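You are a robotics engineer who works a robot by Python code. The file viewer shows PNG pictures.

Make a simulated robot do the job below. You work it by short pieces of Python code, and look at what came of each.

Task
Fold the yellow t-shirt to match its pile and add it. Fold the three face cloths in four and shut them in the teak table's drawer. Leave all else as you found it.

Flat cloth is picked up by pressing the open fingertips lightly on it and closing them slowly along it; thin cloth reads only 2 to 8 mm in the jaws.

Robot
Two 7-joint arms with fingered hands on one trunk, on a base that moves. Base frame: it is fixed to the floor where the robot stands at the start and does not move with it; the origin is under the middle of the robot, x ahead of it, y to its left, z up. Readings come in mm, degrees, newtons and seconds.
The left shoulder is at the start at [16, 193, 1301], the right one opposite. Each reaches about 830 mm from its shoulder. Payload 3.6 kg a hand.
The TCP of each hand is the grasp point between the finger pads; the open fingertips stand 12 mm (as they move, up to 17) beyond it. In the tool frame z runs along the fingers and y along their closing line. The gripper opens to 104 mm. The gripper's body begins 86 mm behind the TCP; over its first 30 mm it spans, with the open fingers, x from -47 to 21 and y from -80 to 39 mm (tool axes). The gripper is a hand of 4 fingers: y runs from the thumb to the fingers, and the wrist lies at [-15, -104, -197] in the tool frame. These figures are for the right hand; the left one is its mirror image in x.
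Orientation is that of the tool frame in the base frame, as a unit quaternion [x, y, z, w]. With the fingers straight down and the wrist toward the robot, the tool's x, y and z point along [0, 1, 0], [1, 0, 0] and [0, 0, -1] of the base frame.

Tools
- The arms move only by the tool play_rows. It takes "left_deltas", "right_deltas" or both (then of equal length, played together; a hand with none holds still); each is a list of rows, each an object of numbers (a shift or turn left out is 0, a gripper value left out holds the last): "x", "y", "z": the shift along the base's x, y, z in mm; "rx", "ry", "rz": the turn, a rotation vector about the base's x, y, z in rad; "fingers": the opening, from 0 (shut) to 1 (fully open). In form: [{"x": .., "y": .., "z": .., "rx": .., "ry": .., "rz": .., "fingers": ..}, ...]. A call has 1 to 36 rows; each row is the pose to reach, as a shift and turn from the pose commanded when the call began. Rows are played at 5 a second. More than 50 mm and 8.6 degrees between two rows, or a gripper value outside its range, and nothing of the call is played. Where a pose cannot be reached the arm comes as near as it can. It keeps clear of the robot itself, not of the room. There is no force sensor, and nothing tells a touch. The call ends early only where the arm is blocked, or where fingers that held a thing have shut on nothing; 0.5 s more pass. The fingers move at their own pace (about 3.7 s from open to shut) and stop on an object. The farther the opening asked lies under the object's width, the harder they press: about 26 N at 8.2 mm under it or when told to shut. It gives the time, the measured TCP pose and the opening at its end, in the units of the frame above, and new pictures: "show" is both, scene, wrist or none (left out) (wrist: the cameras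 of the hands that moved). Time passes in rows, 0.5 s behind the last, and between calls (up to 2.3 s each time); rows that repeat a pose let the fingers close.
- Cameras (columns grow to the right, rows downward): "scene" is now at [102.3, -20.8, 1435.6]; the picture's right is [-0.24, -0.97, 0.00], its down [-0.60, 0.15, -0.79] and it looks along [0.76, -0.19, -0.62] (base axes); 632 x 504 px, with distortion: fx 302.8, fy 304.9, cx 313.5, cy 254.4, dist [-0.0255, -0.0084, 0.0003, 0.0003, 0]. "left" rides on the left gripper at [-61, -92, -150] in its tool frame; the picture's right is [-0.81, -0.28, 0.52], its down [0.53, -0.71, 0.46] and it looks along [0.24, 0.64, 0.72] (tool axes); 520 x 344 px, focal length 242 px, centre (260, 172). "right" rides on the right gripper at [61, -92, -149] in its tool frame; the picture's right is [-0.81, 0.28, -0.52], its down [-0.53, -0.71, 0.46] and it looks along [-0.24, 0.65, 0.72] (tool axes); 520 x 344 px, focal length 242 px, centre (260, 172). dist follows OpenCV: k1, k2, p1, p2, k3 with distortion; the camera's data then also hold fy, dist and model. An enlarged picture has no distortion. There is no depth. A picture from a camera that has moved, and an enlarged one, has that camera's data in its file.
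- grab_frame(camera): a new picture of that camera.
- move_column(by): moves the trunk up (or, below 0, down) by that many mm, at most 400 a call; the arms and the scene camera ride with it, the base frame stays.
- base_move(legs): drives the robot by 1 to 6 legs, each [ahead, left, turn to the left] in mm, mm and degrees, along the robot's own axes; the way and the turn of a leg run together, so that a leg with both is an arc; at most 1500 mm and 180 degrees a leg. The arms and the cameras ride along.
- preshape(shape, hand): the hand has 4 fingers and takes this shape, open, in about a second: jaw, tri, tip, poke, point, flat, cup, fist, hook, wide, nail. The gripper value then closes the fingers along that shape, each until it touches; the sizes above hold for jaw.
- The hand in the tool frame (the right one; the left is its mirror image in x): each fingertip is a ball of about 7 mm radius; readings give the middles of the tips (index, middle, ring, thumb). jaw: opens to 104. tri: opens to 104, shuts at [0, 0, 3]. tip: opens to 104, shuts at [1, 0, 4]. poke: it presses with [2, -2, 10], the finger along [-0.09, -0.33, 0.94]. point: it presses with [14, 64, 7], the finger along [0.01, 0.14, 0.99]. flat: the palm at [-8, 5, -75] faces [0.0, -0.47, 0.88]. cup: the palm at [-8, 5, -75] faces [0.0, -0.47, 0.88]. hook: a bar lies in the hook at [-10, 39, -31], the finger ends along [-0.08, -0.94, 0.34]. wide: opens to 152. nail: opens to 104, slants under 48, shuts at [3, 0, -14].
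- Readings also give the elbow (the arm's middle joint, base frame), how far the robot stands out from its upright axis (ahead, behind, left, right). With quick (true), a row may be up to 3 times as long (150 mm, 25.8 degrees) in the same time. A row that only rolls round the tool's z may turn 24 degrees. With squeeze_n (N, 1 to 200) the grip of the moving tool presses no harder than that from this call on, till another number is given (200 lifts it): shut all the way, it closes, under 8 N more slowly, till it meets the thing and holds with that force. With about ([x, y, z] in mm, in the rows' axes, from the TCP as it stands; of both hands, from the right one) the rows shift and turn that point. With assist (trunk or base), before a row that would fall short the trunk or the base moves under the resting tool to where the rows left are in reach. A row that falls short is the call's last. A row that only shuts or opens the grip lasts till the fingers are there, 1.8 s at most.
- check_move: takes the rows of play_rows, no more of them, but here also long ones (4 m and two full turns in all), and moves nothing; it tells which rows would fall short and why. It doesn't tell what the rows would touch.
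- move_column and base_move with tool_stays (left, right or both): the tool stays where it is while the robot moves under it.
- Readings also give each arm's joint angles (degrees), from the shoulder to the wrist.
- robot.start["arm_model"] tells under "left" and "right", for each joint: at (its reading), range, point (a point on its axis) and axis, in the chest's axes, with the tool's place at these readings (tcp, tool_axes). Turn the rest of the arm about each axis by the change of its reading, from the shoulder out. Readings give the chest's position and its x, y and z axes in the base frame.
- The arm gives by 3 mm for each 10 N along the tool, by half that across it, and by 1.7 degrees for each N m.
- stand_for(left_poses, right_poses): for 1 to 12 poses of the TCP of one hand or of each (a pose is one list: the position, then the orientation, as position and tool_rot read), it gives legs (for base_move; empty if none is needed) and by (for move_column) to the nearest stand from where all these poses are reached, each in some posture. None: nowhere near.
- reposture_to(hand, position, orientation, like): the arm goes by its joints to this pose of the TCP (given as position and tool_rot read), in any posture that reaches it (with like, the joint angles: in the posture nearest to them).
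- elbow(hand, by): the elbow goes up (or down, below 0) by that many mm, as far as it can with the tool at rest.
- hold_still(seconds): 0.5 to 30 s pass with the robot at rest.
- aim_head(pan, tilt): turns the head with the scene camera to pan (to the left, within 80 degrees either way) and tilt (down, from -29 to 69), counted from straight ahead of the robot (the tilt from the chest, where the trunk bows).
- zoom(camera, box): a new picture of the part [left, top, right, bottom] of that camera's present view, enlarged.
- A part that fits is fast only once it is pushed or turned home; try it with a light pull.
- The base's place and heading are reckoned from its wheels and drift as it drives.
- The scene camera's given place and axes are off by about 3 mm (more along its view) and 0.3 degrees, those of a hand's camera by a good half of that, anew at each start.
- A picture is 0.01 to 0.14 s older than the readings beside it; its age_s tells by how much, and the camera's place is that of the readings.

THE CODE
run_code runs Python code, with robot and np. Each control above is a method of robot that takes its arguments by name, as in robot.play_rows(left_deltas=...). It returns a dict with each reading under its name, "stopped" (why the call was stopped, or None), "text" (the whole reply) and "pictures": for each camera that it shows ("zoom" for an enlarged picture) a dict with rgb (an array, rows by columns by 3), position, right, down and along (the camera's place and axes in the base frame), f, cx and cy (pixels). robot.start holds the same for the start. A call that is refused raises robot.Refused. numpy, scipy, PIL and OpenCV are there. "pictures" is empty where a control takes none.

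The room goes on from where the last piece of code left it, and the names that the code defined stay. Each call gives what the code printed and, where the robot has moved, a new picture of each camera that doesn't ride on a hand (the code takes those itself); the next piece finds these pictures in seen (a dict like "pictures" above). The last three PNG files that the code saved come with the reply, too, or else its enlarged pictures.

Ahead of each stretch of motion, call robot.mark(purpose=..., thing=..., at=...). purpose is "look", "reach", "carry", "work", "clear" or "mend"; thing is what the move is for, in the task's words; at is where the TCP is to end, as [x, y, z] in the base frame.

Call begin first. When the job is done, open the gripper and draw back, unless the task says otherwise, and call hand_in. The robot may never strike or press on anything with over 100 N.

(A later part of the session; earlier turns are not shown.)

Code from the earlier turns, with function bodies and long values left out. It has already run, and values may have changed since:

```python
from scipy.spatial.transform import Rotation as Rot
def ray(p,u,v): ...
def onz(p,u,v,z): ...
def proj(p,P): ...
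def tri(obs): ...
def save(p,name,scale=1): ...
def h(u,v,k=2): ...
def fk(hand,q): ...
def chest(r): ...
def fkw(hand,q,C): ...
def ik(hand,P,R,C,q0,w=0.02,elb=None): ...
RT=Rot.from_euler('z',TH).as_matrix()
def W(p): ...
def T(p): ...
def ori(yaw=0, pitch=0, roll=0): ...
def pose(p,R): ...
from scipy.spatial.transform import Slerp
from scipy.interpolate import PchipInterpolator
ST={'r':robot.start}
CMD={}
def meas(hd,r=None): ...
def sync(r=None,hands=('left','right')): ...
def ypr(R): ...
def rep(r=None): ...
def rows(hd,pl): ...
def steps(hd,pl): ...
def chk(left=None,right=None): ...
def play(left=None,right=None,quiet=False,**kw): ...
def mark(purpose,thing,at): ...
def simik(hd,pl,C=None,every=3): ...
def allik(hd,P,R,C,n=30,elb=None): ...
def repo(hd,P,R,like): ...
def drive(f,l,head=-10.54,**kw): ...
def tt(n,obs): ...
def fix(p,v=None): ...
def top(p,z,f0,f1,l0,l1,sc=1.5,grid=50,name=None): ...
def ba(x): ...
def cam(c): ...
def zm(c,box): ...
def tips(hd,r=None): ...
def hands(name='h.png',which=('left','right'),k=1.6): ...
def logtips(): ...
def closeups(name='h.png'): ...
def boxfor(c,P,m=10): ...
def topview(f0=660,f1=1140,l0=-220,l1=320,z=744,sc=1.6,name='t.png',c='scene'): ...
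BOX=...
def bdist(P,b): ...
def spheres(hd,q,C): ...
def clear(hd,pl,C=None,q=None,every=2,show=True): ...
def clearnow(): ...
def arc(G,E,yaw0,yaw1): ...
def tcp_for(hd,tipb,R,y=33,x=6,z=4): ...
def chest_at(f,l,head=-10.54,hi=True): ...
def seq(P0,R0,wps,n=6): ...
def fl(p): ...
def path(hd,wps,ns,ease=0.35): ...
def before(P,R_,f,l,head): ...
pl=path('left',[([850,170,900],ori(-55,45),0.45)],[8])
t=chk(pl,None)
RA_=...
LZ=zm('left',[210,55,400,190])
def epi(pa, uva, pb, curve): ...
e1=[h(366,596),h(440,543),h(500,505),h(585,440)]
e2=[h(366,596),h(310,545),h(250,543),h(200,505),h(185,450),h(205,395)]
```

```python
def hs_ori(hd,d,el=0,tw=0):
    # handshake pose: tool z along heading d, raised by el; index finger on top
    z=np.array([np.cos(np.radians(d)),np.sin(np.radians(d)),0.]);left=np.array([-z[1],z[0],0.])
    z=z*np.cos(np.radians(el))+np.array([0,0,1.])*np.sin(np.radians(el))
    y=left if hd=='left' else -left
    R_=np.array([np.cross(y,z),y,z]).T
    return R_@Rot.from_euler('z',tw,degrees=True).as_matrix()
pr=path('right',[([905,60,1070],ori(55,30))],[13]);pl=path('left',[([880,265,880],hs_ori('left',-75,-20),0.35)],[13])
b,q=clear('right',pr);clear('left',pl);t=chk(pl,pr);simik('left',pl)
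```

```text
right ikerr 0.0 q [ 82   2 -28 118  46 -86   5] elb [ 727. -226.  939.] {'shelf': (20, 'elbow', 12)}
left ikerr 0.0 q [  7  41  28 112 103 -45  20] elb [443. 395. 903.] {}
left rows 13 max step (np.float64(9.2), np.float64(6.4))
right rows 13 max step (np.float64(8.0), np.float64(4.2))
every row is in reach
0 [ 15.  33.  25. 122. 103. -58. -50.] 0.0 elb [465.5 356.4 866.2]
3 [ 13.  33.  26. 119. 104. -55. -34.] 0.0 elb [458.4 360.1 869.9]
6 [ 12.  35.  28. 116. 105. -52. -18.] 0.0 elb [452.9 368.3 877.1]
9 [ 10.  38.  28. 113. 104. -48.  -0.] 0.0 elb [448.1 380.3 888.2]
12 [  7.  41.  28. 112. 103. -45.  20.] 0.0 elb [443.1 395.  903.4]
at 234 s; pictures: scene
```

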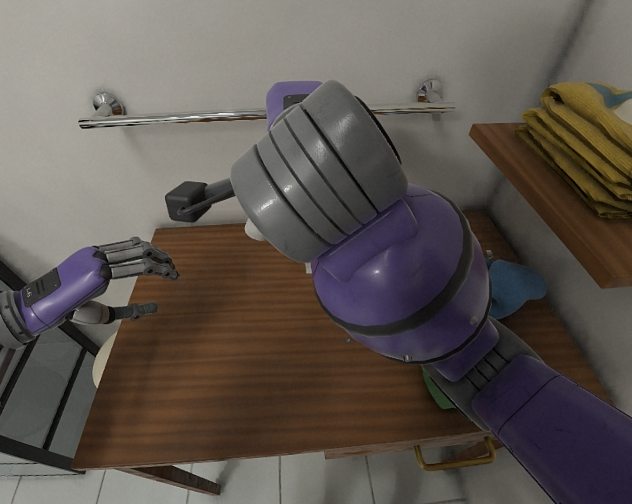

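```python
pr=path('right',[([895,85,1070],ori(55,30))],[13]);pl=path('left',[([870,290,880],hs_ori('left',-75,-15),0.35)],[13])
b,q=clear('right',pr);t=chk(pl,pr)
if 'every row' in t:
    mark('reach','white face cloth',pl[-1][0]);play(pl,pr);clearnow();robot.hold_still(seconds=0.5)
    LA=cam('left');save(LA,'l.png',2);SA=zm('scene',[130,60,370,290]);save(SA,'s.png',1.7)
```

```text
right ikerr 0.0 q [ 82  -1 -31 118  42 -87   7] elb [ 728. -209.  940.] {'shelf': (31, 'elbow', 12)}
left rows 13 max step (np.float64(11.1), np.float64(6.6))
right rows 13 max step (np.float64(10.4), np.float64(4.2))
every row is in reach
STOPPED time_s: 236.0
left_position: [886.2, 63.8, 890.0]
left_tool_rot: [0.789, 0.402, -0.157, 0.438]
left_gripper_width: 40.7
left_shape: jaw
left_fingertips: [[-6.0, 28.2, 4.2], [10.0, 26.4, 4.1], [27.2, 28.1, -0.3], [-0.3, -28.4, 2.7]]
left_joint angles: [12.2, 33.5, 28.9, 114.1, 109.3, -55.1, -27.2]
left_elbow: [512.0, 274.0, 872.0]
right_position: [903.3, -138.9, 1052.5]
right_tool_rot: [0.587, 0.761, 0.217, 0.172]
right_gripper_width: 1.9
right_shape: jaw
right_fingertips: [[10.2, 12.8, 5.1], [-11.1, 6.6, 3.2], [-28.0, 3.9, -0.1], [7.8, -1.9, 0.9]]
right_joint angles: [88.3, 13.0, -48.1, 129.1, 18.4, -91.8, 42.1]
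right_elbow: [674.0, -407.0, 966.0]
left joints allow a turn about the tool's z of: [160.0, -170.0]
right joints allow a turn about the tool's z of: [50.0, -230.0]
trunk travel left (down, up): [-352.0, 185.0]
robot x, y, heading: [401.3, -81.5, -14.6]
stands out: [540.0, 270.0, 510.0, 320.0]
chest position: [457.6, -101.1, 1129.5]
chest axes: [[0.8248, -0.2151, -0.5229], [0.2524, 0.9676, -0.0001], [0.506, -0.1319, 0.8524]]
head pan, tilt: [0.0, 48.1]
stopped in row 8 (right hand): the arm was blocked; the commanded pose is now the measured one
t 236.0 stopped stopped in row 8 (right hand): the arm was blocked; the commanded pose is now the measured one base [409.4  -6.7] -14.6 chest [ 468.4  -15.7 1129.5] out [540.0, 270.0, 510.0, 320.0]
  left [859.6 224.8 890. ] err [0. 0. 0.] ypr [-10.3  34.4 -46.6] w 40.7 elb [453.2 363.  872. ] q [ 12  34  29 114 109 -55 -27]
  right [ 913.5   28.7 1052.5] err [0. 0. 0.] ypr [25.4 32.1 -0.5] w 1.9 elb [ 737.1 -276.8  966. ] q [ 88  13 -48 129  18 -92  42]
left {}
right {'shelf': (-26, 'elbow'), 'pile': (32, 'elbow')}
at 237 s; pictures: scene, l.png, s.png
```

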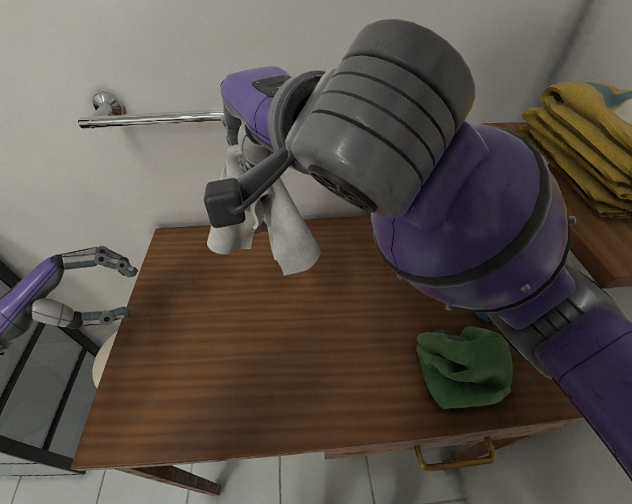

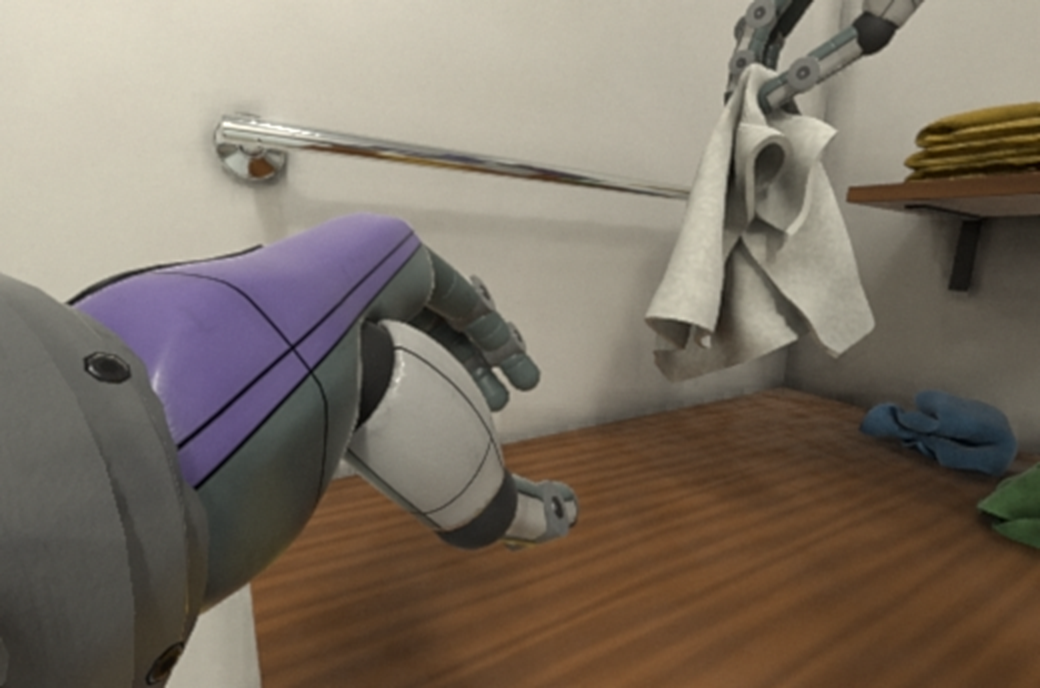

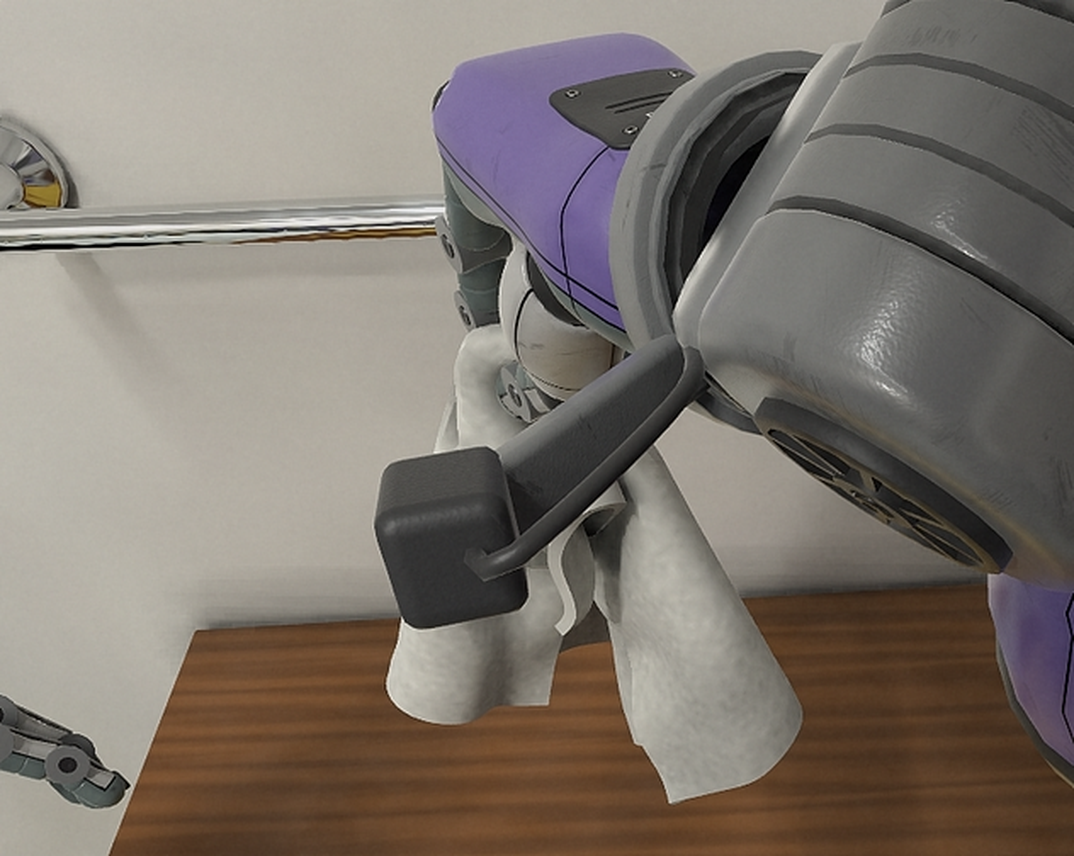

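```python
save(zm('scene',[455,70,632,300]),'a.png',1.3)
CMD['right'][2]=0.0
mark('mend','white face cloth',[905,135,1052])
x,y,h0=ST['r']['robot x, y, heading']
r=drive(400,105,h0);clearnow()
r=robot.move_column(by=120,tool_stays='both');sync(r);rep();clearnow()
```

```text
t 240.0 stopped None base [398.2  96.5] -14.9 chest [ 458.9   94.5 1129.5] out [540.0, 270.0, 510.0, 320.0]
  left [851.  333.7 890. ] err [0. 0. 0.] ypr [-10.4  34.3 -46.8] w 40.7 elb [444.9 473.4 872. ] q [ 12  34  29 114 109 -55 -27]
  right [ 904.2  137.3 1052.4] err [0. 0. 0.] ypr [25.1 32.1 -0.6] w 1.5 elb [ 726. -168.  966.] q [ 88  13 -48 129  18 -92  42]
left {}
right {'shelf': (51, 'elbow')}
t 242.5 stopped None base [398.2  96.8] -14.9 chest [ 427.5   96.9 1251.1] out [540.0, 260.0, 490.0, 350.0]
  left [850.4 333.5 889.5] err [0. 0. 0.] ypr [-10.4  34.3 -46.8] w 40.7 elb [449.6 426.4 963. ] q [ 11  24  21  90 109 -61 -50]
  right [ 904.6  136.6 1051.5] err [0. 0. 0.] ypr [25.1 32.  -0.5] w 1.5 elb [ 645.1 -203.4 1041. ] q [ 65  21 -58 122   6 -69  46]
left {}
right {'shelf': (35, 'elbow')}
at 243 s; pictures: scene, a.png
```

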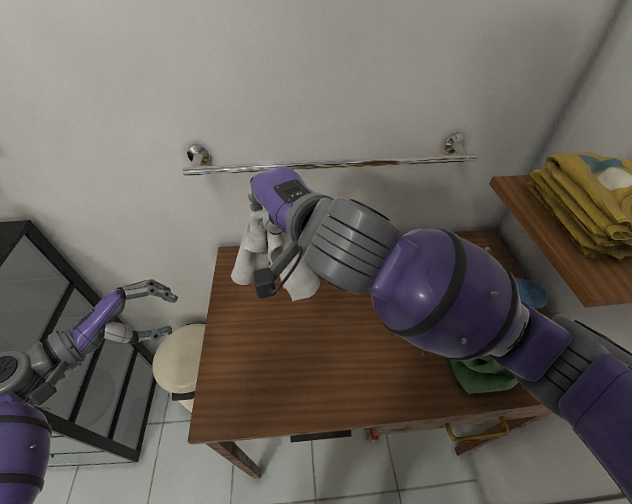

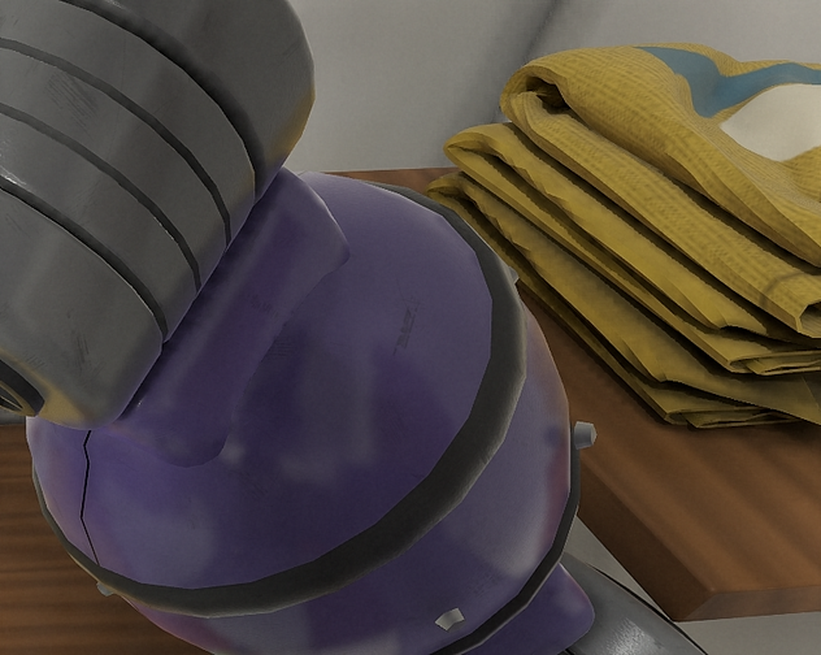

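```python
pr=path('right',[([900,70,1065],ori(50,30))],[7]);pl=path('left',[([870,300,885],hs_ori('left',-75,-15),0.35)],[7])
b,q=clear('right',pr);clear('left',pl);t=chk(pl,pr)
if 'every row' in t:
    mark('reach','white face cloth',pl[-1][0]);play(pl,pr);clearnow()
    def around(c,P,rad,m=4):
        P=np.array(P,float);return zm(c,boxfor(c,[P+np.array(d)*rad for d in [(1,0,0),(-1,0,0),(0,1,0),(0,-1,0),(0,0,1),(0,0,-1)]],m))
    LA=around('left',[920,70,950],150);save(LA,'l.png',2);SA=around('scene',[920,70,950],150);save(SA,'s.png',1.7);RA_=cam('right');save(RA_,'r.png',2)
```

```text
right ikerr 0.0 q [ 75  44 -58 117  57 -39  14] elb [ 622. -311. 1117.] {'shelf': (18, 'elbow', 2)}
left ikerr 0.0 q [  7  24  13  95 101 -43   0] elb [435. 421. 962.] {}
left rows 7 max step (np.float64(6.5), np.float64(6.6))
right rows 7 max step (np.float64(11.4), np.float64(3.6))
every row is in reach
t 245.3 stopped None base [398.2  96.8] -14.9 chest [ 426.8   97.  1252.8] out [550.0, 260.0, 450.0, 470.0]
  left [871.  299.2 885.3] err [ 1.  -0.8  0.3] ypr [ 14.8   0.3 -75.1] w 37.2 elb [436.5 419.9 963. ] q [  8  24  13  94 102 -43  -1]
  right [ 900.3   70.9 1065.9] err [0.3 0.9 0.9] ypr [50.  30.2 -0.1] w 1.5 elb [ 622.6 -312.4 1125. ] q [ 76  45 -61 117  56 -38  15]
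left {}
right {'shelf': (53, 'fore')}
at 246 s; pictures: scene, l.png, s.png, r.png
```

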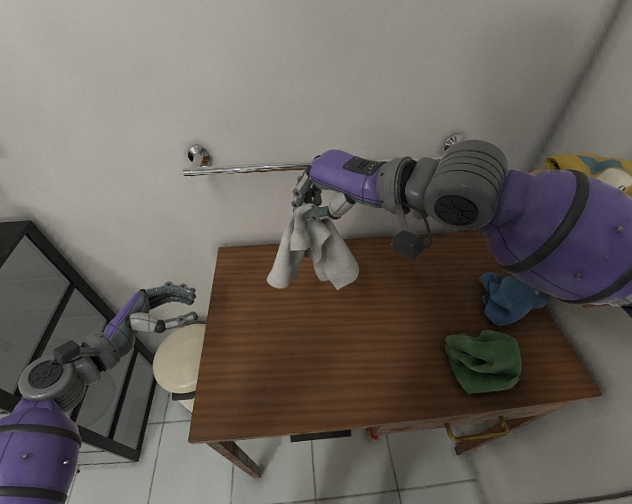

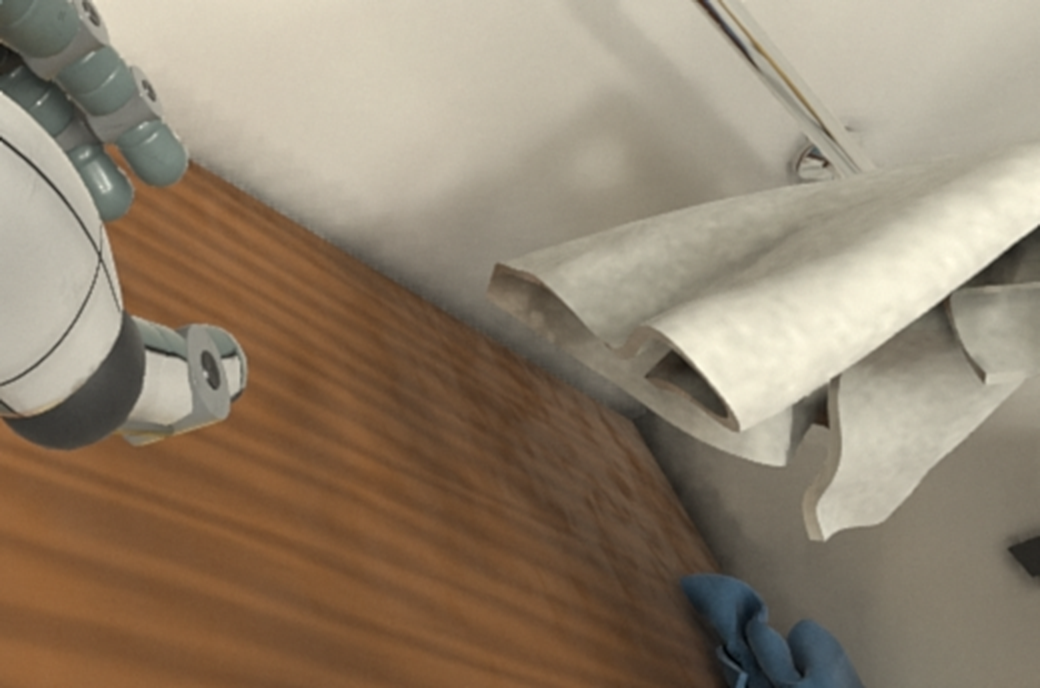

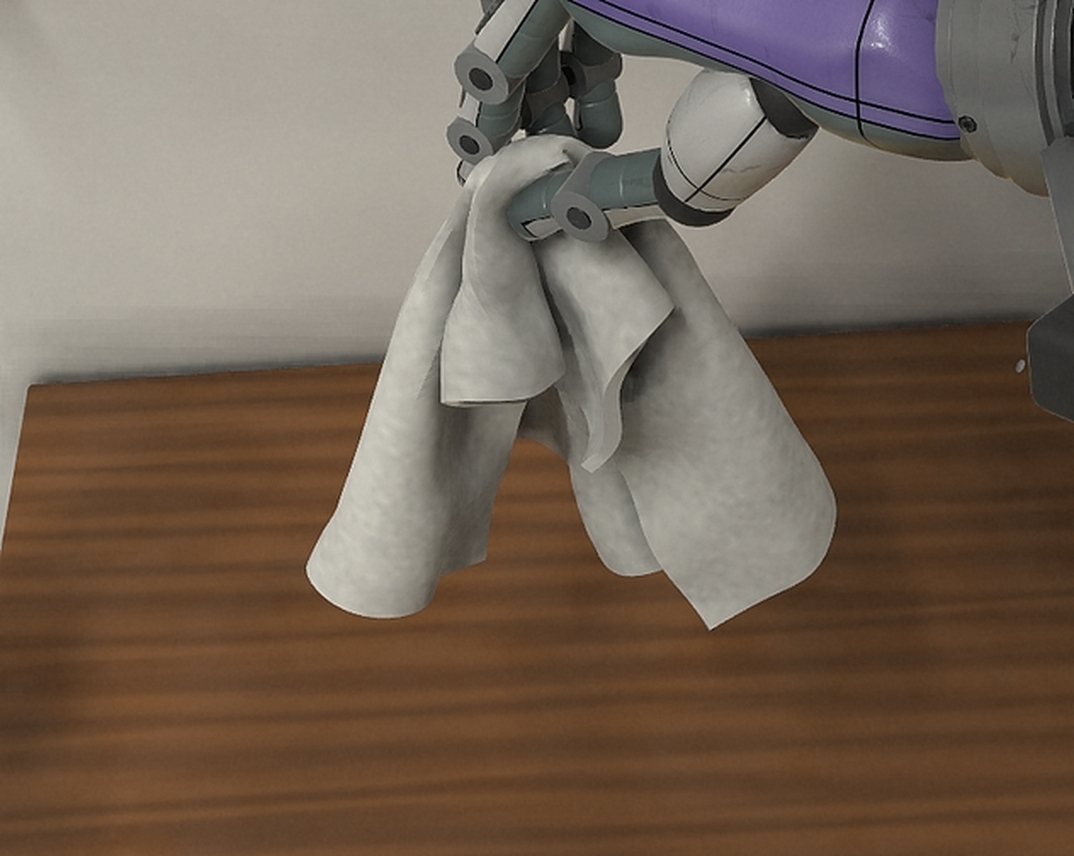

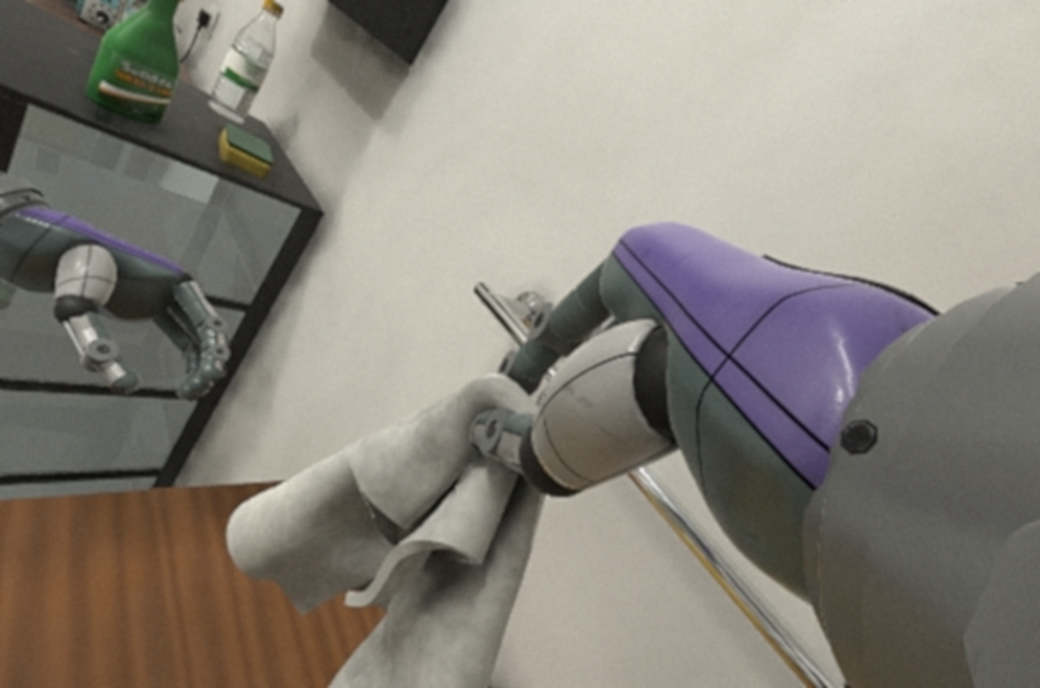

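```python
hS=lambda u,v:h(u,v,1.7)
B=tt('B',[(SA,*hS(710,629)),(LA,*h(822,540))]);tt('A',[(SA,*hS(590,470)),(LA,*h(987,382))]);tt('D',[(SA,*hS(486,560)),(LA,*h(648,378))])
eB=[h(822,540),h(812,505),h(830,460),h(835,380)]
for uv in [(690,607),(662,570),(635,510),(612,460)]: print('B edge1',epi(SA,hS(*uv),LA,eB))
eB2=[h(822,540),h(860,526),h(882,522),h(930,470)]
for uv in [(760,601),(800,581),(828,548)]: print('B edge2',epi(SA,hS(*uv),LA,eB2))
print('rear layer',epi(SA,hS(622,575),LA,[h(700,437),h(740,455),h(785,465),h(790,410)]))
print('D tube',epi(SA,hS(385,617),LA,[h(660,325),h(700,370),h(740,428)]),epi(SA,hS(308,565),LA,[h(640,330),h(660,325),h(700,370),h(740,428)]))
```

```text
B [858.1  24.1 916.3] [1.1 1.1]
A [866.9  61.6 986.4] [1.3 1.3]
D [896.9  93.7 911.4] [2.8 2.8]
B edge1 (array([862.9,  29.8, 920. ]), 0.1)
B edge1 (array([870.2,  38.2, 930.4]), 0.1)
B edge1 (array([882.3,  45.7, 945.9]), 0.2)
B edge1 (array([892.1,  51.6, 956.2]), 2.0)
B edge2 (array([863.9,   7.4, 919.5]), 0.1)
B edge2 (array([867.3,  -5.4, 924.2]), 0.0)
B edge2 (array([870.3, -13.6, 936.1]), 0.2)
rear layer (array([873.9,  50.4, 925.4]), 0.6)
D tube (array([859.1, 124.7, 932.9]), 1.5) (array([875.9, 147.6, 937. ]), 0.0)
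at 246 s; pictures: none, as the robot has not moved
```

```python
def unit(v): v=np.array(v,float);return v/np.linalg.norm(v)
def frame(z,y):
    z=unit(z);y=unit(np.array(y,float)-z*np.dot(y,z));return np.array([np.cross(y,z),y,z]).T
e1=unit([24,21.6,30]);e2=unit([9,-29.5,8]);n=unit(np.cross(e1,e2));zz=unit(e2+0.36*e1);RB=frame(zz,n);PB=B+20*e1+20*e2-3*zz
print(RB.T.round(2).tolist(),PB)
mid_=Slerp([0,1],Rot.from_matrix([CMD['left'][1],RB]))(0.75).as_matrix()
pl=path('left',[(PB-zz*150+[0,30,20],mid_,0.27),(PB-zz*55,RB,0.24)],[9,7])
clear('left',pl);t=chk(pl,None)
if 'every row' in t:
    mark('reach','white face cloth',PB);play(pl,None)
    LA=zm('left',[200,120,400,290]);save(LA,'l.png',2);SA=around('scene',PB,90);save(SA,'s.png',1.5)
    print(proj(LA,[W(B),W(PB)])*2,proj(SA,[W(B),W(PB)])*1.5)
```

```text
[[-0.45, -0.67, -0.59], [0.76, 0.06, -0.65], [0.47, -0.74, 0.49]] [873.3  17.6 933.5]
left ikerr 0.0 q [  4  -6 -10  97 103 -22  31] elb [396. 256. 941.] {'table': (57, 'wrist', 10)}
left rows 16 max step (np.float64(20.0), np.float64(5.4))
every row is in reach
t 249.5 stopped None base [398.2  96.8] -14.9 chest [ 426.9   97.1 1252.3] out [550.0, 260.0, 260.0, 470.0]
  left [847.9  56.5 907.7] err [ 0.4 -1.5  1. ] ypr [   4.1  -40.  -129.6] w 25.1 elb [409.3 292.8 936. ] q [  6   2 -17  97 119 -14  21]
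  right [ 900.3   71.2 1066. ] err [0.3 1.2 1. ] ypr [50.  30.2 -0.1] w 1.5 elb [ 623.6 -312.2 1124. ] q [ 76  45 -61 117  56 -38  15]
[[402.1 467.1]
 [491.1 464.1]] [[455.2 453.4]
 [481.1 344.6]]
at 250 s; pictures: scene, l.png, s.png
```

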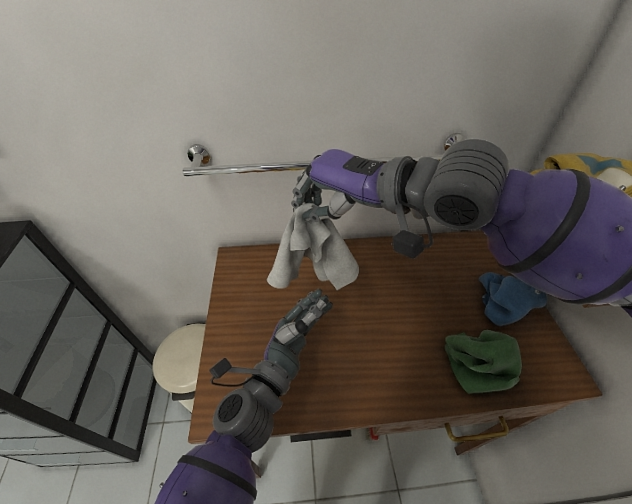

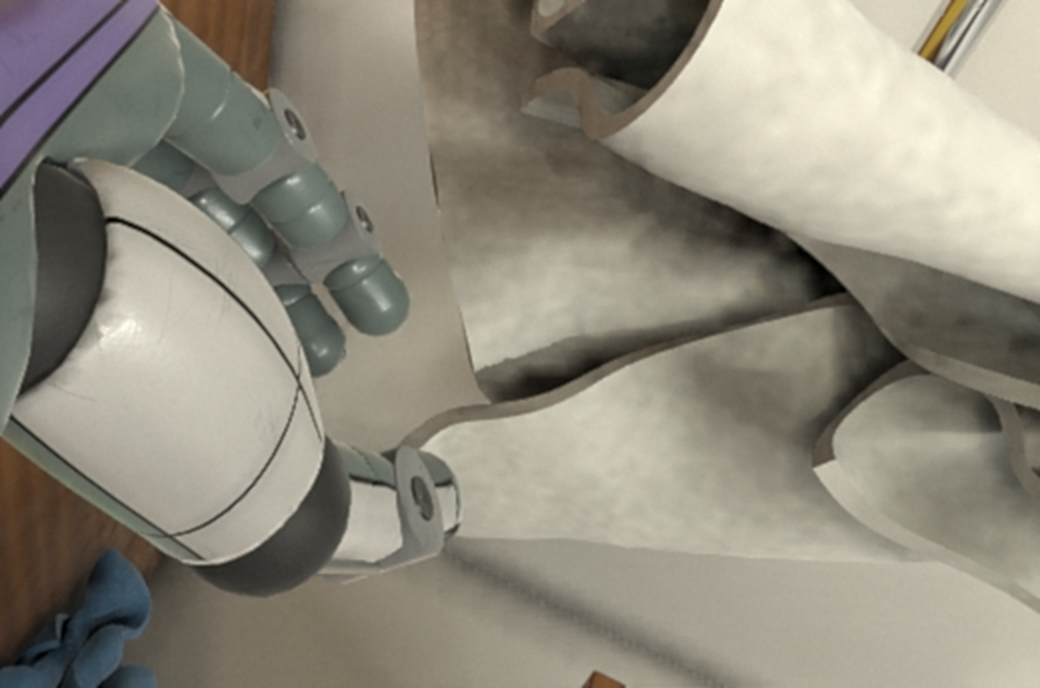

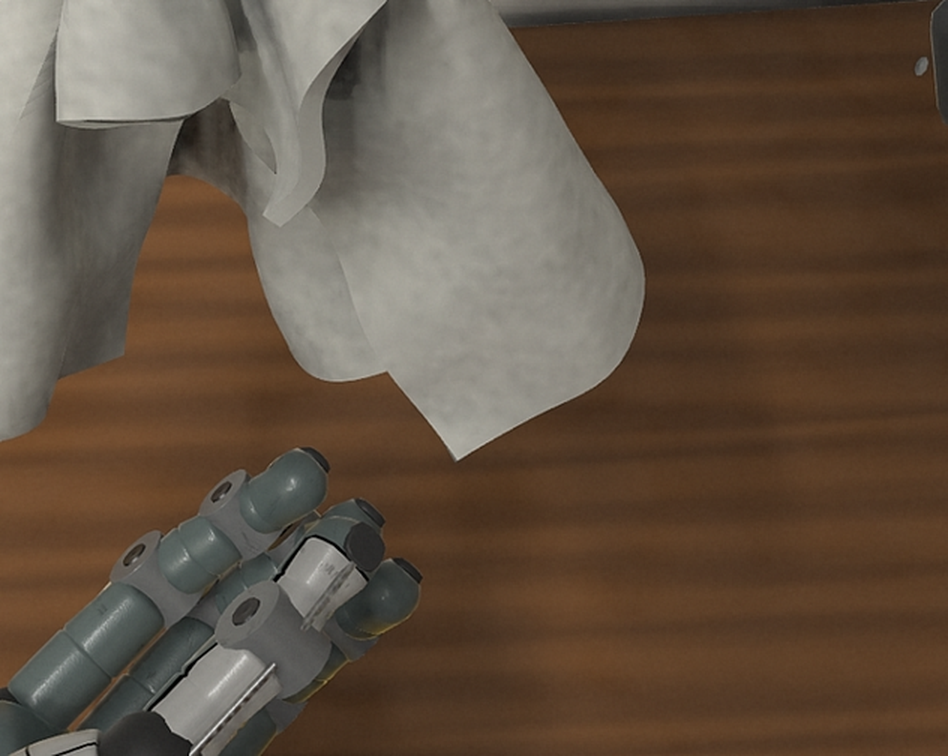

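```python
import inspect
rep()
hands()
```

```text
t 249.5 stopped None base [398.2  96.8] -14.9 chest [ 426.9   97.1 1252.3] out [550.0, 260.0, 260.0, 470.0]
  left [847.9  56.5 907.7] err [ 0.4 -1.5  1. ] ypr [   4.1  -40.  -129.6] w 25.1 elb [409.3 292.8 936. ] q [  6   2 -17  97 119 -14  21]
  right [ 900.3   71.2 1066. ] err [0.3 1.2 1. ] ypr [50.  30.2 -0.1] w 1.5 elb [ 623.6 -312.2 1124. ] q [ 76  45 -61 117  56 -38  15]
at 250 s; pictures: h.png
```

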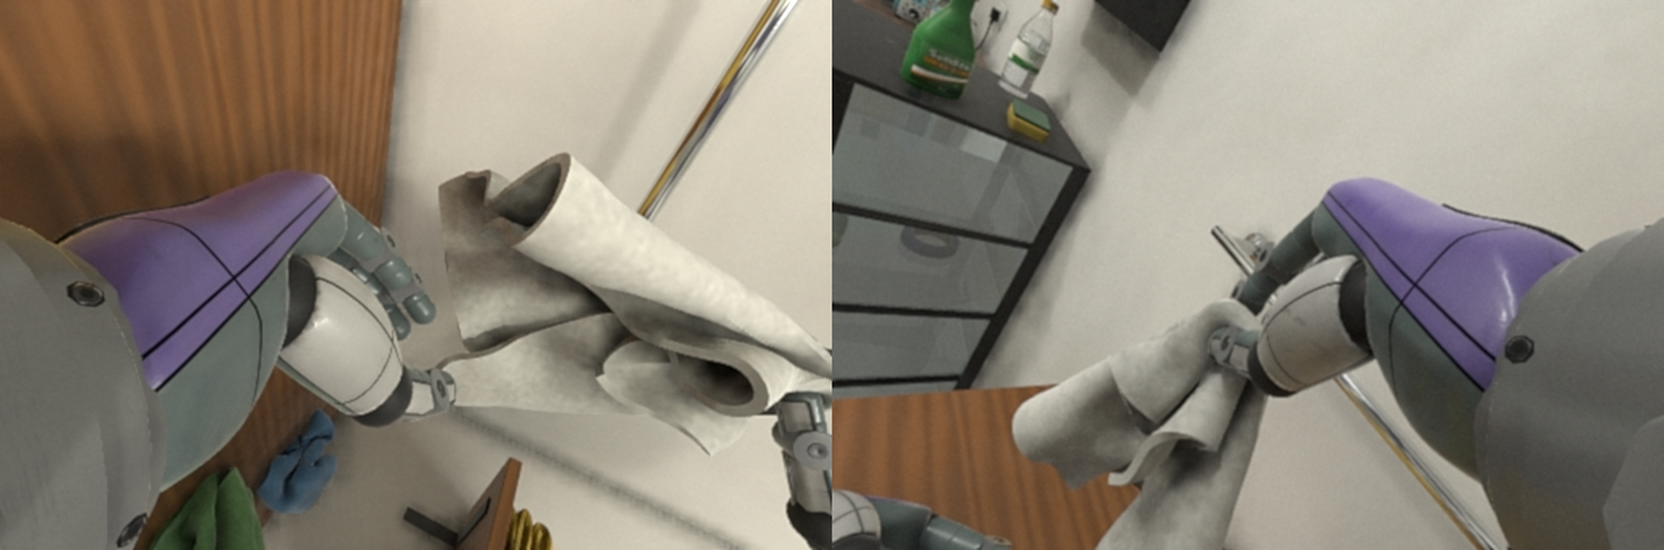

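```python
mark('reach','white face cloth',PB)
pl=path('left',[(PB,RB,0.22)],[5])
play(pl)
a=cam('left');s=around('scene',PB,110)
save(a,'h.png',1.8);save(s,'s.png',1.3)
print(tips('left').round())
```

```text
t 251.5 stopped None base [398.2  96.8] -14.9 chest [ 427.1   97.1 1252.3] out [550.0, 260.0, 260.0, 470.0]
  left [873.5  17.1 934.5] err [ 0.2 -0.5  1. ] ypr [   4.1  -40.1 -129.5] w 23.6 elb [449.4 296.2 932. ] q [ 13   4 -27  96 117  -3  27]
  right [ 900.3   71.  1066. ] err [0.3 1.  1. ] ypr [50.  30.2 -0.1] w 1.5 elb [ 623.6 -312.2 1124. ] q [ 76  45 -61 117  56 -38  15]
[[893.  18. 929.]
 [885.   7. 918.]
 [876.  -0. 906.]
 [859.  13. 949.]]
at 252 s; pictures: scene, h.png, s.png
```

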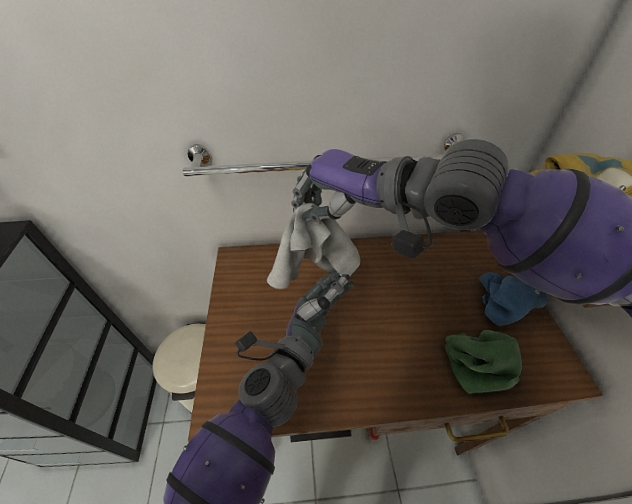

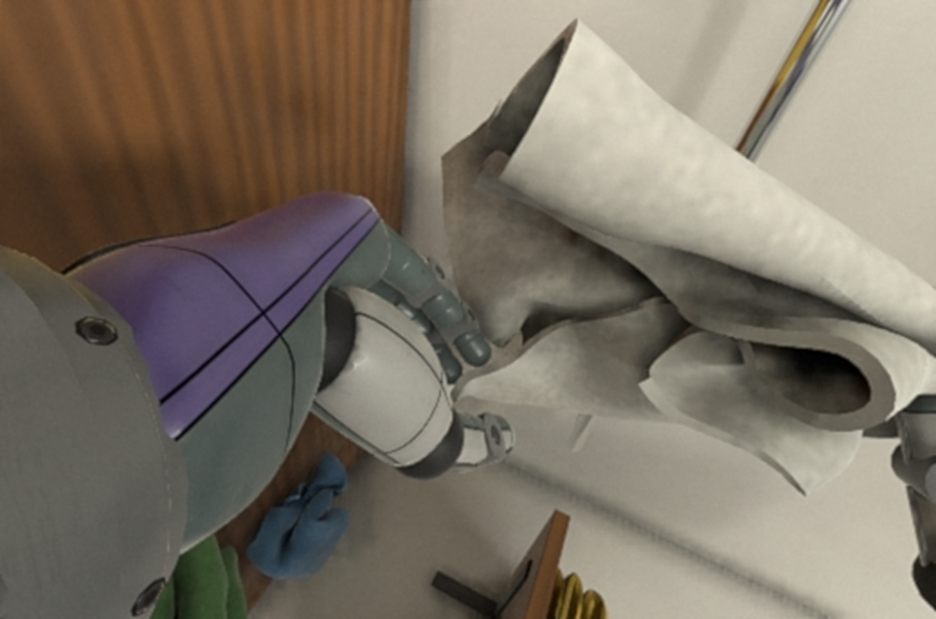

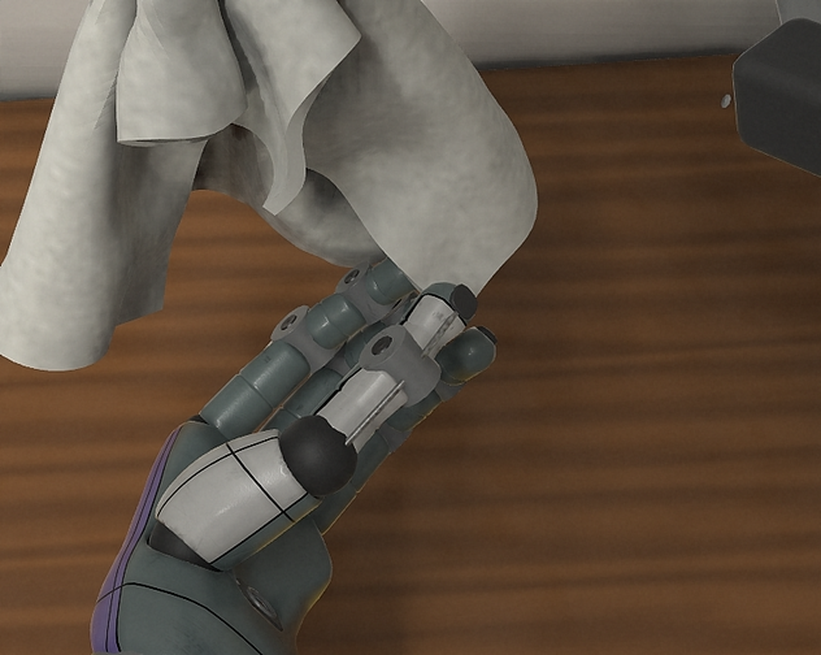

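```python
mark('work','white face cloth',PB)
play([(PB,RB,0.0)])
a=cam('left');s=around('scene',PB,110)
save(a,'h.png',1.8);save(s,'s.png',1.3)
print(tips('left').round())
```

```text
t 253.4 stopped None base [398.2  96.8] -14.9 chest [ 427.    96.9 1252.3] out [550.0, 260.0, 260.0, 470.0]
  left [873.5  17.  934.1] err [ 0.3 -0.6  0.6] ypr [   4.2  -40.1 -129.6] w 0.0 elb [449.6 295.2 932. ] q [ 13   4 -27  96 117  -3  27]
  right [ 900.3   71.  1066. ] err [0.3 1.  1. ] ypr [50.  30.2 -0.1] w 1.5 elb [ 623.6 -312.2 1124. ] q [ 76  45 -61 117  56 -38  15]
[[884.  18. 937.]
 [873.   7. 927.]
 [861.  -3. 919.]
 [871.  13. 940.]]
at 253 s; pictures: scene, h.png, s.png
```

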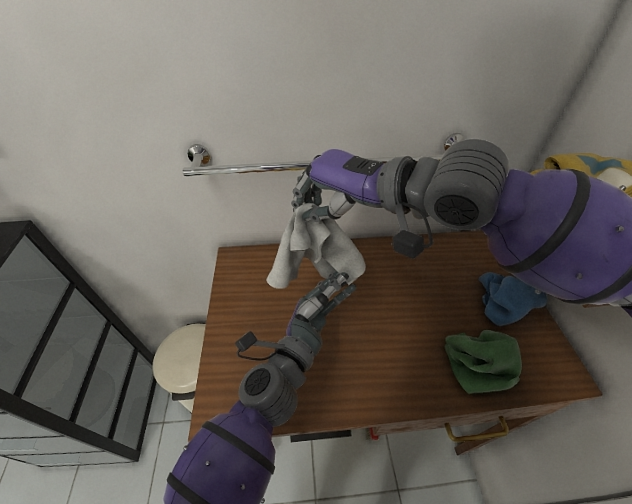

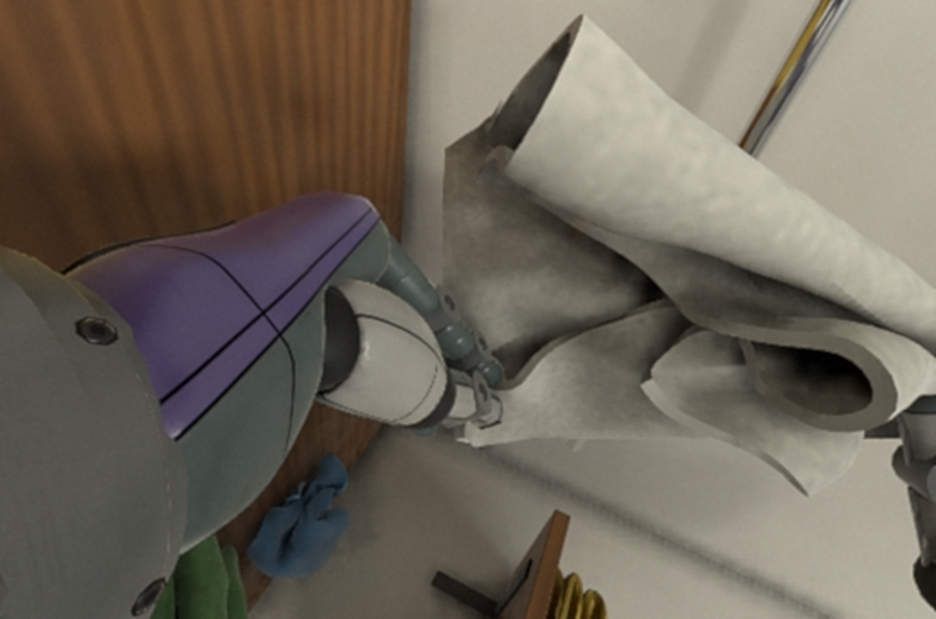

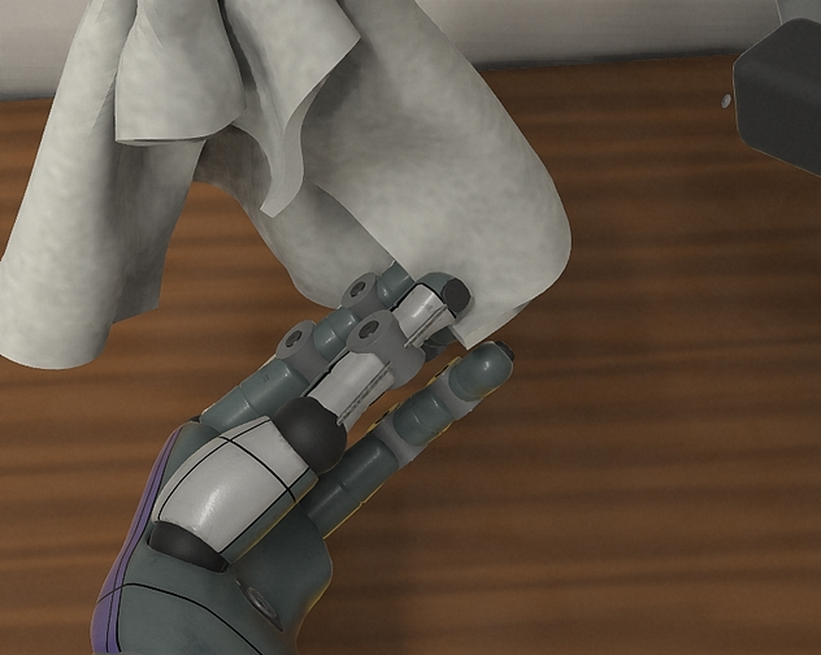

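```python
RL1=ori(-30,35)
sl=Slerp([0,1],Rot.from_matrix(np.array([RB,RL1])))
print(np.degrees(Rot.from_matrix(RL1@RB.T).magnitude()))
pl=path('left',[((835,85,965),sl(0.4).as_matrix(),0)],[7])
pr=path('right',[((875,-5,1035),ori(50,32),0)],[7])
chk(pl,pr);clear('right',pr);clear('left',pl)
print(BOX)
```

```text
144.06902722740077
left rows 7 max step (np.float64(14.0), np.float64(8.2))
right rows 7 max step (np.float64(14.2), np.float64(0.3))
every row is in reach
right ikerr 0.0 q [ 71  61 -63 120  70 -23   0] elb [ 556. -366. 1146.] {'shelf': (54, 'fore', 0)}
left ikerr 0.0 q [ 34  48 -57 121 135  25  -8] elb [ 544.  498. 1029.] {}
{'shelf': ([718, -545, 1012], [1010, -282, 1042]), 'pile': ([792, -497, 1040], [985, -325, 1080]), 'wallR': ([-500, -700, 0], [1300, -511, 2500]), 'wallB': ([1155, -700, 0], [1300, 900, 2500]), 'bar': ([1090, -308, 1010], [1112, 318, 1032]), 'table': ([672, -500, 715], [1145, 309, 742])}
at 254 s; pictures: scene
```

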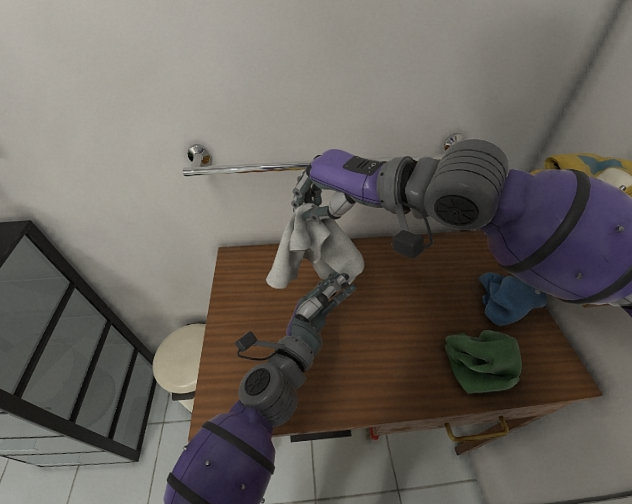

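```python
print([j['range'] for j in robot.start['arm_model']['left']['joints']] if 'joints' in robot.start['arm_model']['left'] else robot.start['arm_model']['left'])
print(RB.round(2))
for t_ in np.linspace(0,1,6):
    R_=sl(t_).as_matrix();print(t_,'axis',(R_@[0,.47,.88]).round(2),'back',(R_@[0,.88,-.47]).round(2))
pl=path('left',[((835,85,965),sl(0.4).as_matrix(),0),((820,140,1090),RL1,0)],[7,11])
chk(pl)
for n in (3,7,11,14,18): clear('left',pl[:n])
```

```text
{'at': [94.22, 10.75, -77.91, 97.96, -131.8, 96.85, -100.19], 'range': [[-66.0, 170.0], [-23.0, 147.0], [-147.0, 147.0], [2.0, 144.0], [-164.0, 164.0], [-115.0, 115.0], [-172.0, 172.0]], 'point': [[20.0, 124.6, 0.0], [20.0, 192.6, 0.0], [111.7, 210.1, 6.8], [330.5, 222.8, 29.0], [362.2, 134.2, 51.4], [367.9, -57.2, 92.5], [408.4, -57.3, 55.3]], 'axis': [[0.0, -1.0, 0.0], [-0.0735, 0.0, 0.9973], [-0.9798, -0.1865, -0.0722], [0.1108, -0.2057, -0.9723], [-0.0291, 0.9773, -0.2101], [0.6668, 0.1755, 0.7243], [-0.7359, 0.0015, 0.6771]], 'slides': [False, False, False, False, False, False, False], 'tcp': [506.2, -72.5, -82.7], 'tool_axes': [[0.002, 1.0, -0.0001], [0.9836, -0.002, 0.1803], [0.1803, -0.0004, -0.9836]]}
[[-0.5  0.8  0.5]
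 [-0.7  0.1 -0.7]
 [-0.6 -0.7  0.5]]
0.0 axis [ 0.8 -0.6  0.1] back [ 0.5  0.4 -0.8]
0.2 axis [ 0.7 -0.7  0. ] back [ 0.6  0.6 -0.4]
0.4 axis [ 0.7 -0.7 -0.1] back [0.7 0.7 0. ]
0.6000000000000001 axis [ 0.7 -0.7 -0.3] back [0.7 0.5 0.5]
0.8 axis [ 0.7 -0.6 -0.4] back [0.6 0.2 0.8]
1.0 axis [ 0.8 -0.4 -0.5] back [ 0.4 -0.2  0.9]
left rows 18 max step (np.float64(14.6), np.float64(8.2))
left hand would fall short: row 15, 16, 17, 18 (row 15: joint 4, 5 at its end (1 is at the shoulder); short by 11.0 mm and 6.0 degrees; the last pose is in reach with the trunk moved by 50.0 mm; with assist the robot looks for a place from which the rows are in reach)
left ikerr 0.0 q [ 20  25 -40 106 121  10  18] elb [489. 400. 955.] {}
left ikerr 0.0 q [ 34  48 -57 121 135  25  -8] elb [ 543.  498. 1029.] {}
left ikerr 0.0 q [ 54  61 -71 134 155  37 -43] elb [ 584.  539. 1104.] {}
left ikerr 6.6 q [ 101   64 -111  142  162   49  -52] elb [ 637.  543. 1209.] {}
left ikerr 47.0 q [ 140   51 -145  142  162   54  -58] elb [ 672.  503. 1329.] {}
at 254 s; pictures: scene
```

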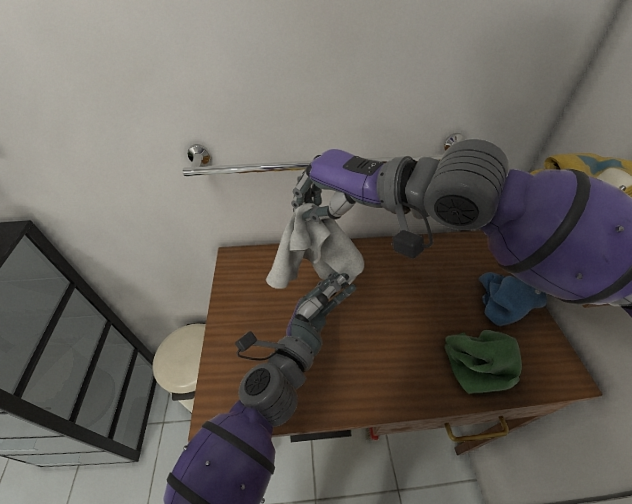

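```python
def jpath(hd,qs,ns,g=None,C=None):
    # rows along a joint-space spline, corrected so that the ends match the commanded pose
    C=C or chest(ST['r']);q0=np.array(ST['r'][hd+'_joint angles'],float)
    Q=np.array([q0]+list(qs));t=np.concatenate([[0],np.cumsum(ns)]);QQ=PchipInterpolator(t,Q)(np.arange(0,t[-1]+1))
    out=[]
    for q in QQ:
        p,Rr,pts=fkw(hd,q,C);out.append((T(p),RT.T@Rr))
    dp=CMD[hd][0]-out[0][0];dR=Rot.from_matrix(CMD[hd][1]@out[0][1].T).as_rotvec();n=t[-1]
    G=np.interp(np.arange(n+1),t,[CMD[hd][2]]+list(g if g is not None else [CMD[hd][2]]*len(ns)))
    return [(out[i][0]+dp*(1-i/n),Rot.from_rotvec(dR*(1-i/n)).as_matrix()@out[i][1],float(G[i])) for i in range(1,n+1)]
C=chest(ST['r'])
for P_,R_ in [((900,130,1090),ori(-30,50)),((900,130,1090),ori(-40,40)),((910,120,1100),ori(-30,60))]:
    q,e,pts=ik('left',W(P_),RT@R_,C,[50,20,-40,110,30,-40,0]);print(q.round(),round(e,1),T(pts[3]))
```

```text
[ 28.  21. -15. 135.  17. -47.  10.] 0.0 [535.4 388.  958.3]
[ 41.  36. -20. 132.  37. -52.  13.] 0.0 [ 589.5  451.8 1012.1]
[ 24.  17. -15. 131.  17. -32.   4.] 0.0 [516.2 365.2 947.1]
at 254 s; pictures: none, as the robot has not moved
```

```python
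rep()
C=chest(ST['r'])
qT,e,_=ik('left',W((905,130,1095)),RT@ori(-30,55),C,[26,19,-15,133,17,-40,7])
qM,e2,_=ik('left',W((860,85,955)),RT@sl(0.2).as_matrix(),C,[13,8,-20,105,100,-20,20])
print(qT.round(),qM.round(),e,e2)
q0=np.array(ST['r']['left_joint angles'],float)
qM=np.array([14,8,-18,104,108,-18,24.])
pl=jpath('left',[qM,qT],[7,16])
for i in range(0,len(pl),2): print(i,pl[i][0].round(),(pl[i][1]@[0,0,1]).round(2))
pr=path('right',[((885,10,1045),ori(48,32),0),((865,-45,1030),ori(46,38),0.3),((790,-130,930),hs_ori('right',50,-15,-50),0.35)],[5,5,13])
chk(pl,pr);clear('right',pr);clear('left',pl)
```

```text
t 253.4 stopped None base [398.2  96.8] -14.9 chest [ 427.    96.9 1252.3] out [550.0, 260.0, 260.0, 470.0]
  left [873.5  17.  934.1] err [ 0.3 -0.6  0.6] ypr [   4.2  -40.1 -129.6] w 0.0 elb [449.6 295.2 932. ] q [ 13   4 -27  96 117  -3  27]
  right [ 900.3   71.  1066. ] err [0.3 1.  1. ] ypr [50.  30.2 -0.1] w 1.5 elb [ 623.6 -312.2 1124. ] q [ 76  45 -61 117  56 -38  15]
[ 26.  20. -14. 134.  18. -39.   7.] [  7.   2.  -7. 110.  70. -27.  47.] 0.0002485066301487492 0.018852627007459655
0 [875.  26. 943.] [ 0.4 -0.7  0.5]
2 [877.  41. 963.] [ 0.4 -0.8  0.5]
4 [875.  51. 982.] [ 0.3 -0.8  0.5]
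6 [868.  53. 999.] [ 0.2 -0.9  0.5]
8 [ 858.   50. 1014.] [ 0.1 -0.9  0.4]
10 [ 849.   46. 1025.] [ 0.1 -1.   0.3]
12 [ 842.   43. 1032.] [ 0.  -1.   0.1]
14 [ 841.   43. 1035.] [ 0.  -1.  -0.1]
16 [ 848.   50. 1037.] [ 0.1 -0.9 -0.3]
18 [ 863.   66. 1043.] [ 0.3 -0.8 -0.5]
20 [ 884.   93. 1060.] [ 0.5 -0.7 -0.6]
22 [ 905.  130. 1095.] [ 0.7 -0.4 -0.6]
left rows 23 max step (np.float64(29.6), np.float64(11.2))
right rows 23 max step (np.float64(14.4), np.float64(4.0))
every row is in reach
right ikerr 0.0 q [ 46  68 -87 101  69  64  23] elb [ 473. -380. 1119.] {'shelf': (-13, 'wrist', 14), 'pile': (65, 'wrist', 12), 'wallR': (42, 'elbow', 14)}
left ikerr 0.0 q [ 26  21 -15 134  17 -39   9] elb [525. 387. 955.] {}
at 254 s; pictures: scene
```

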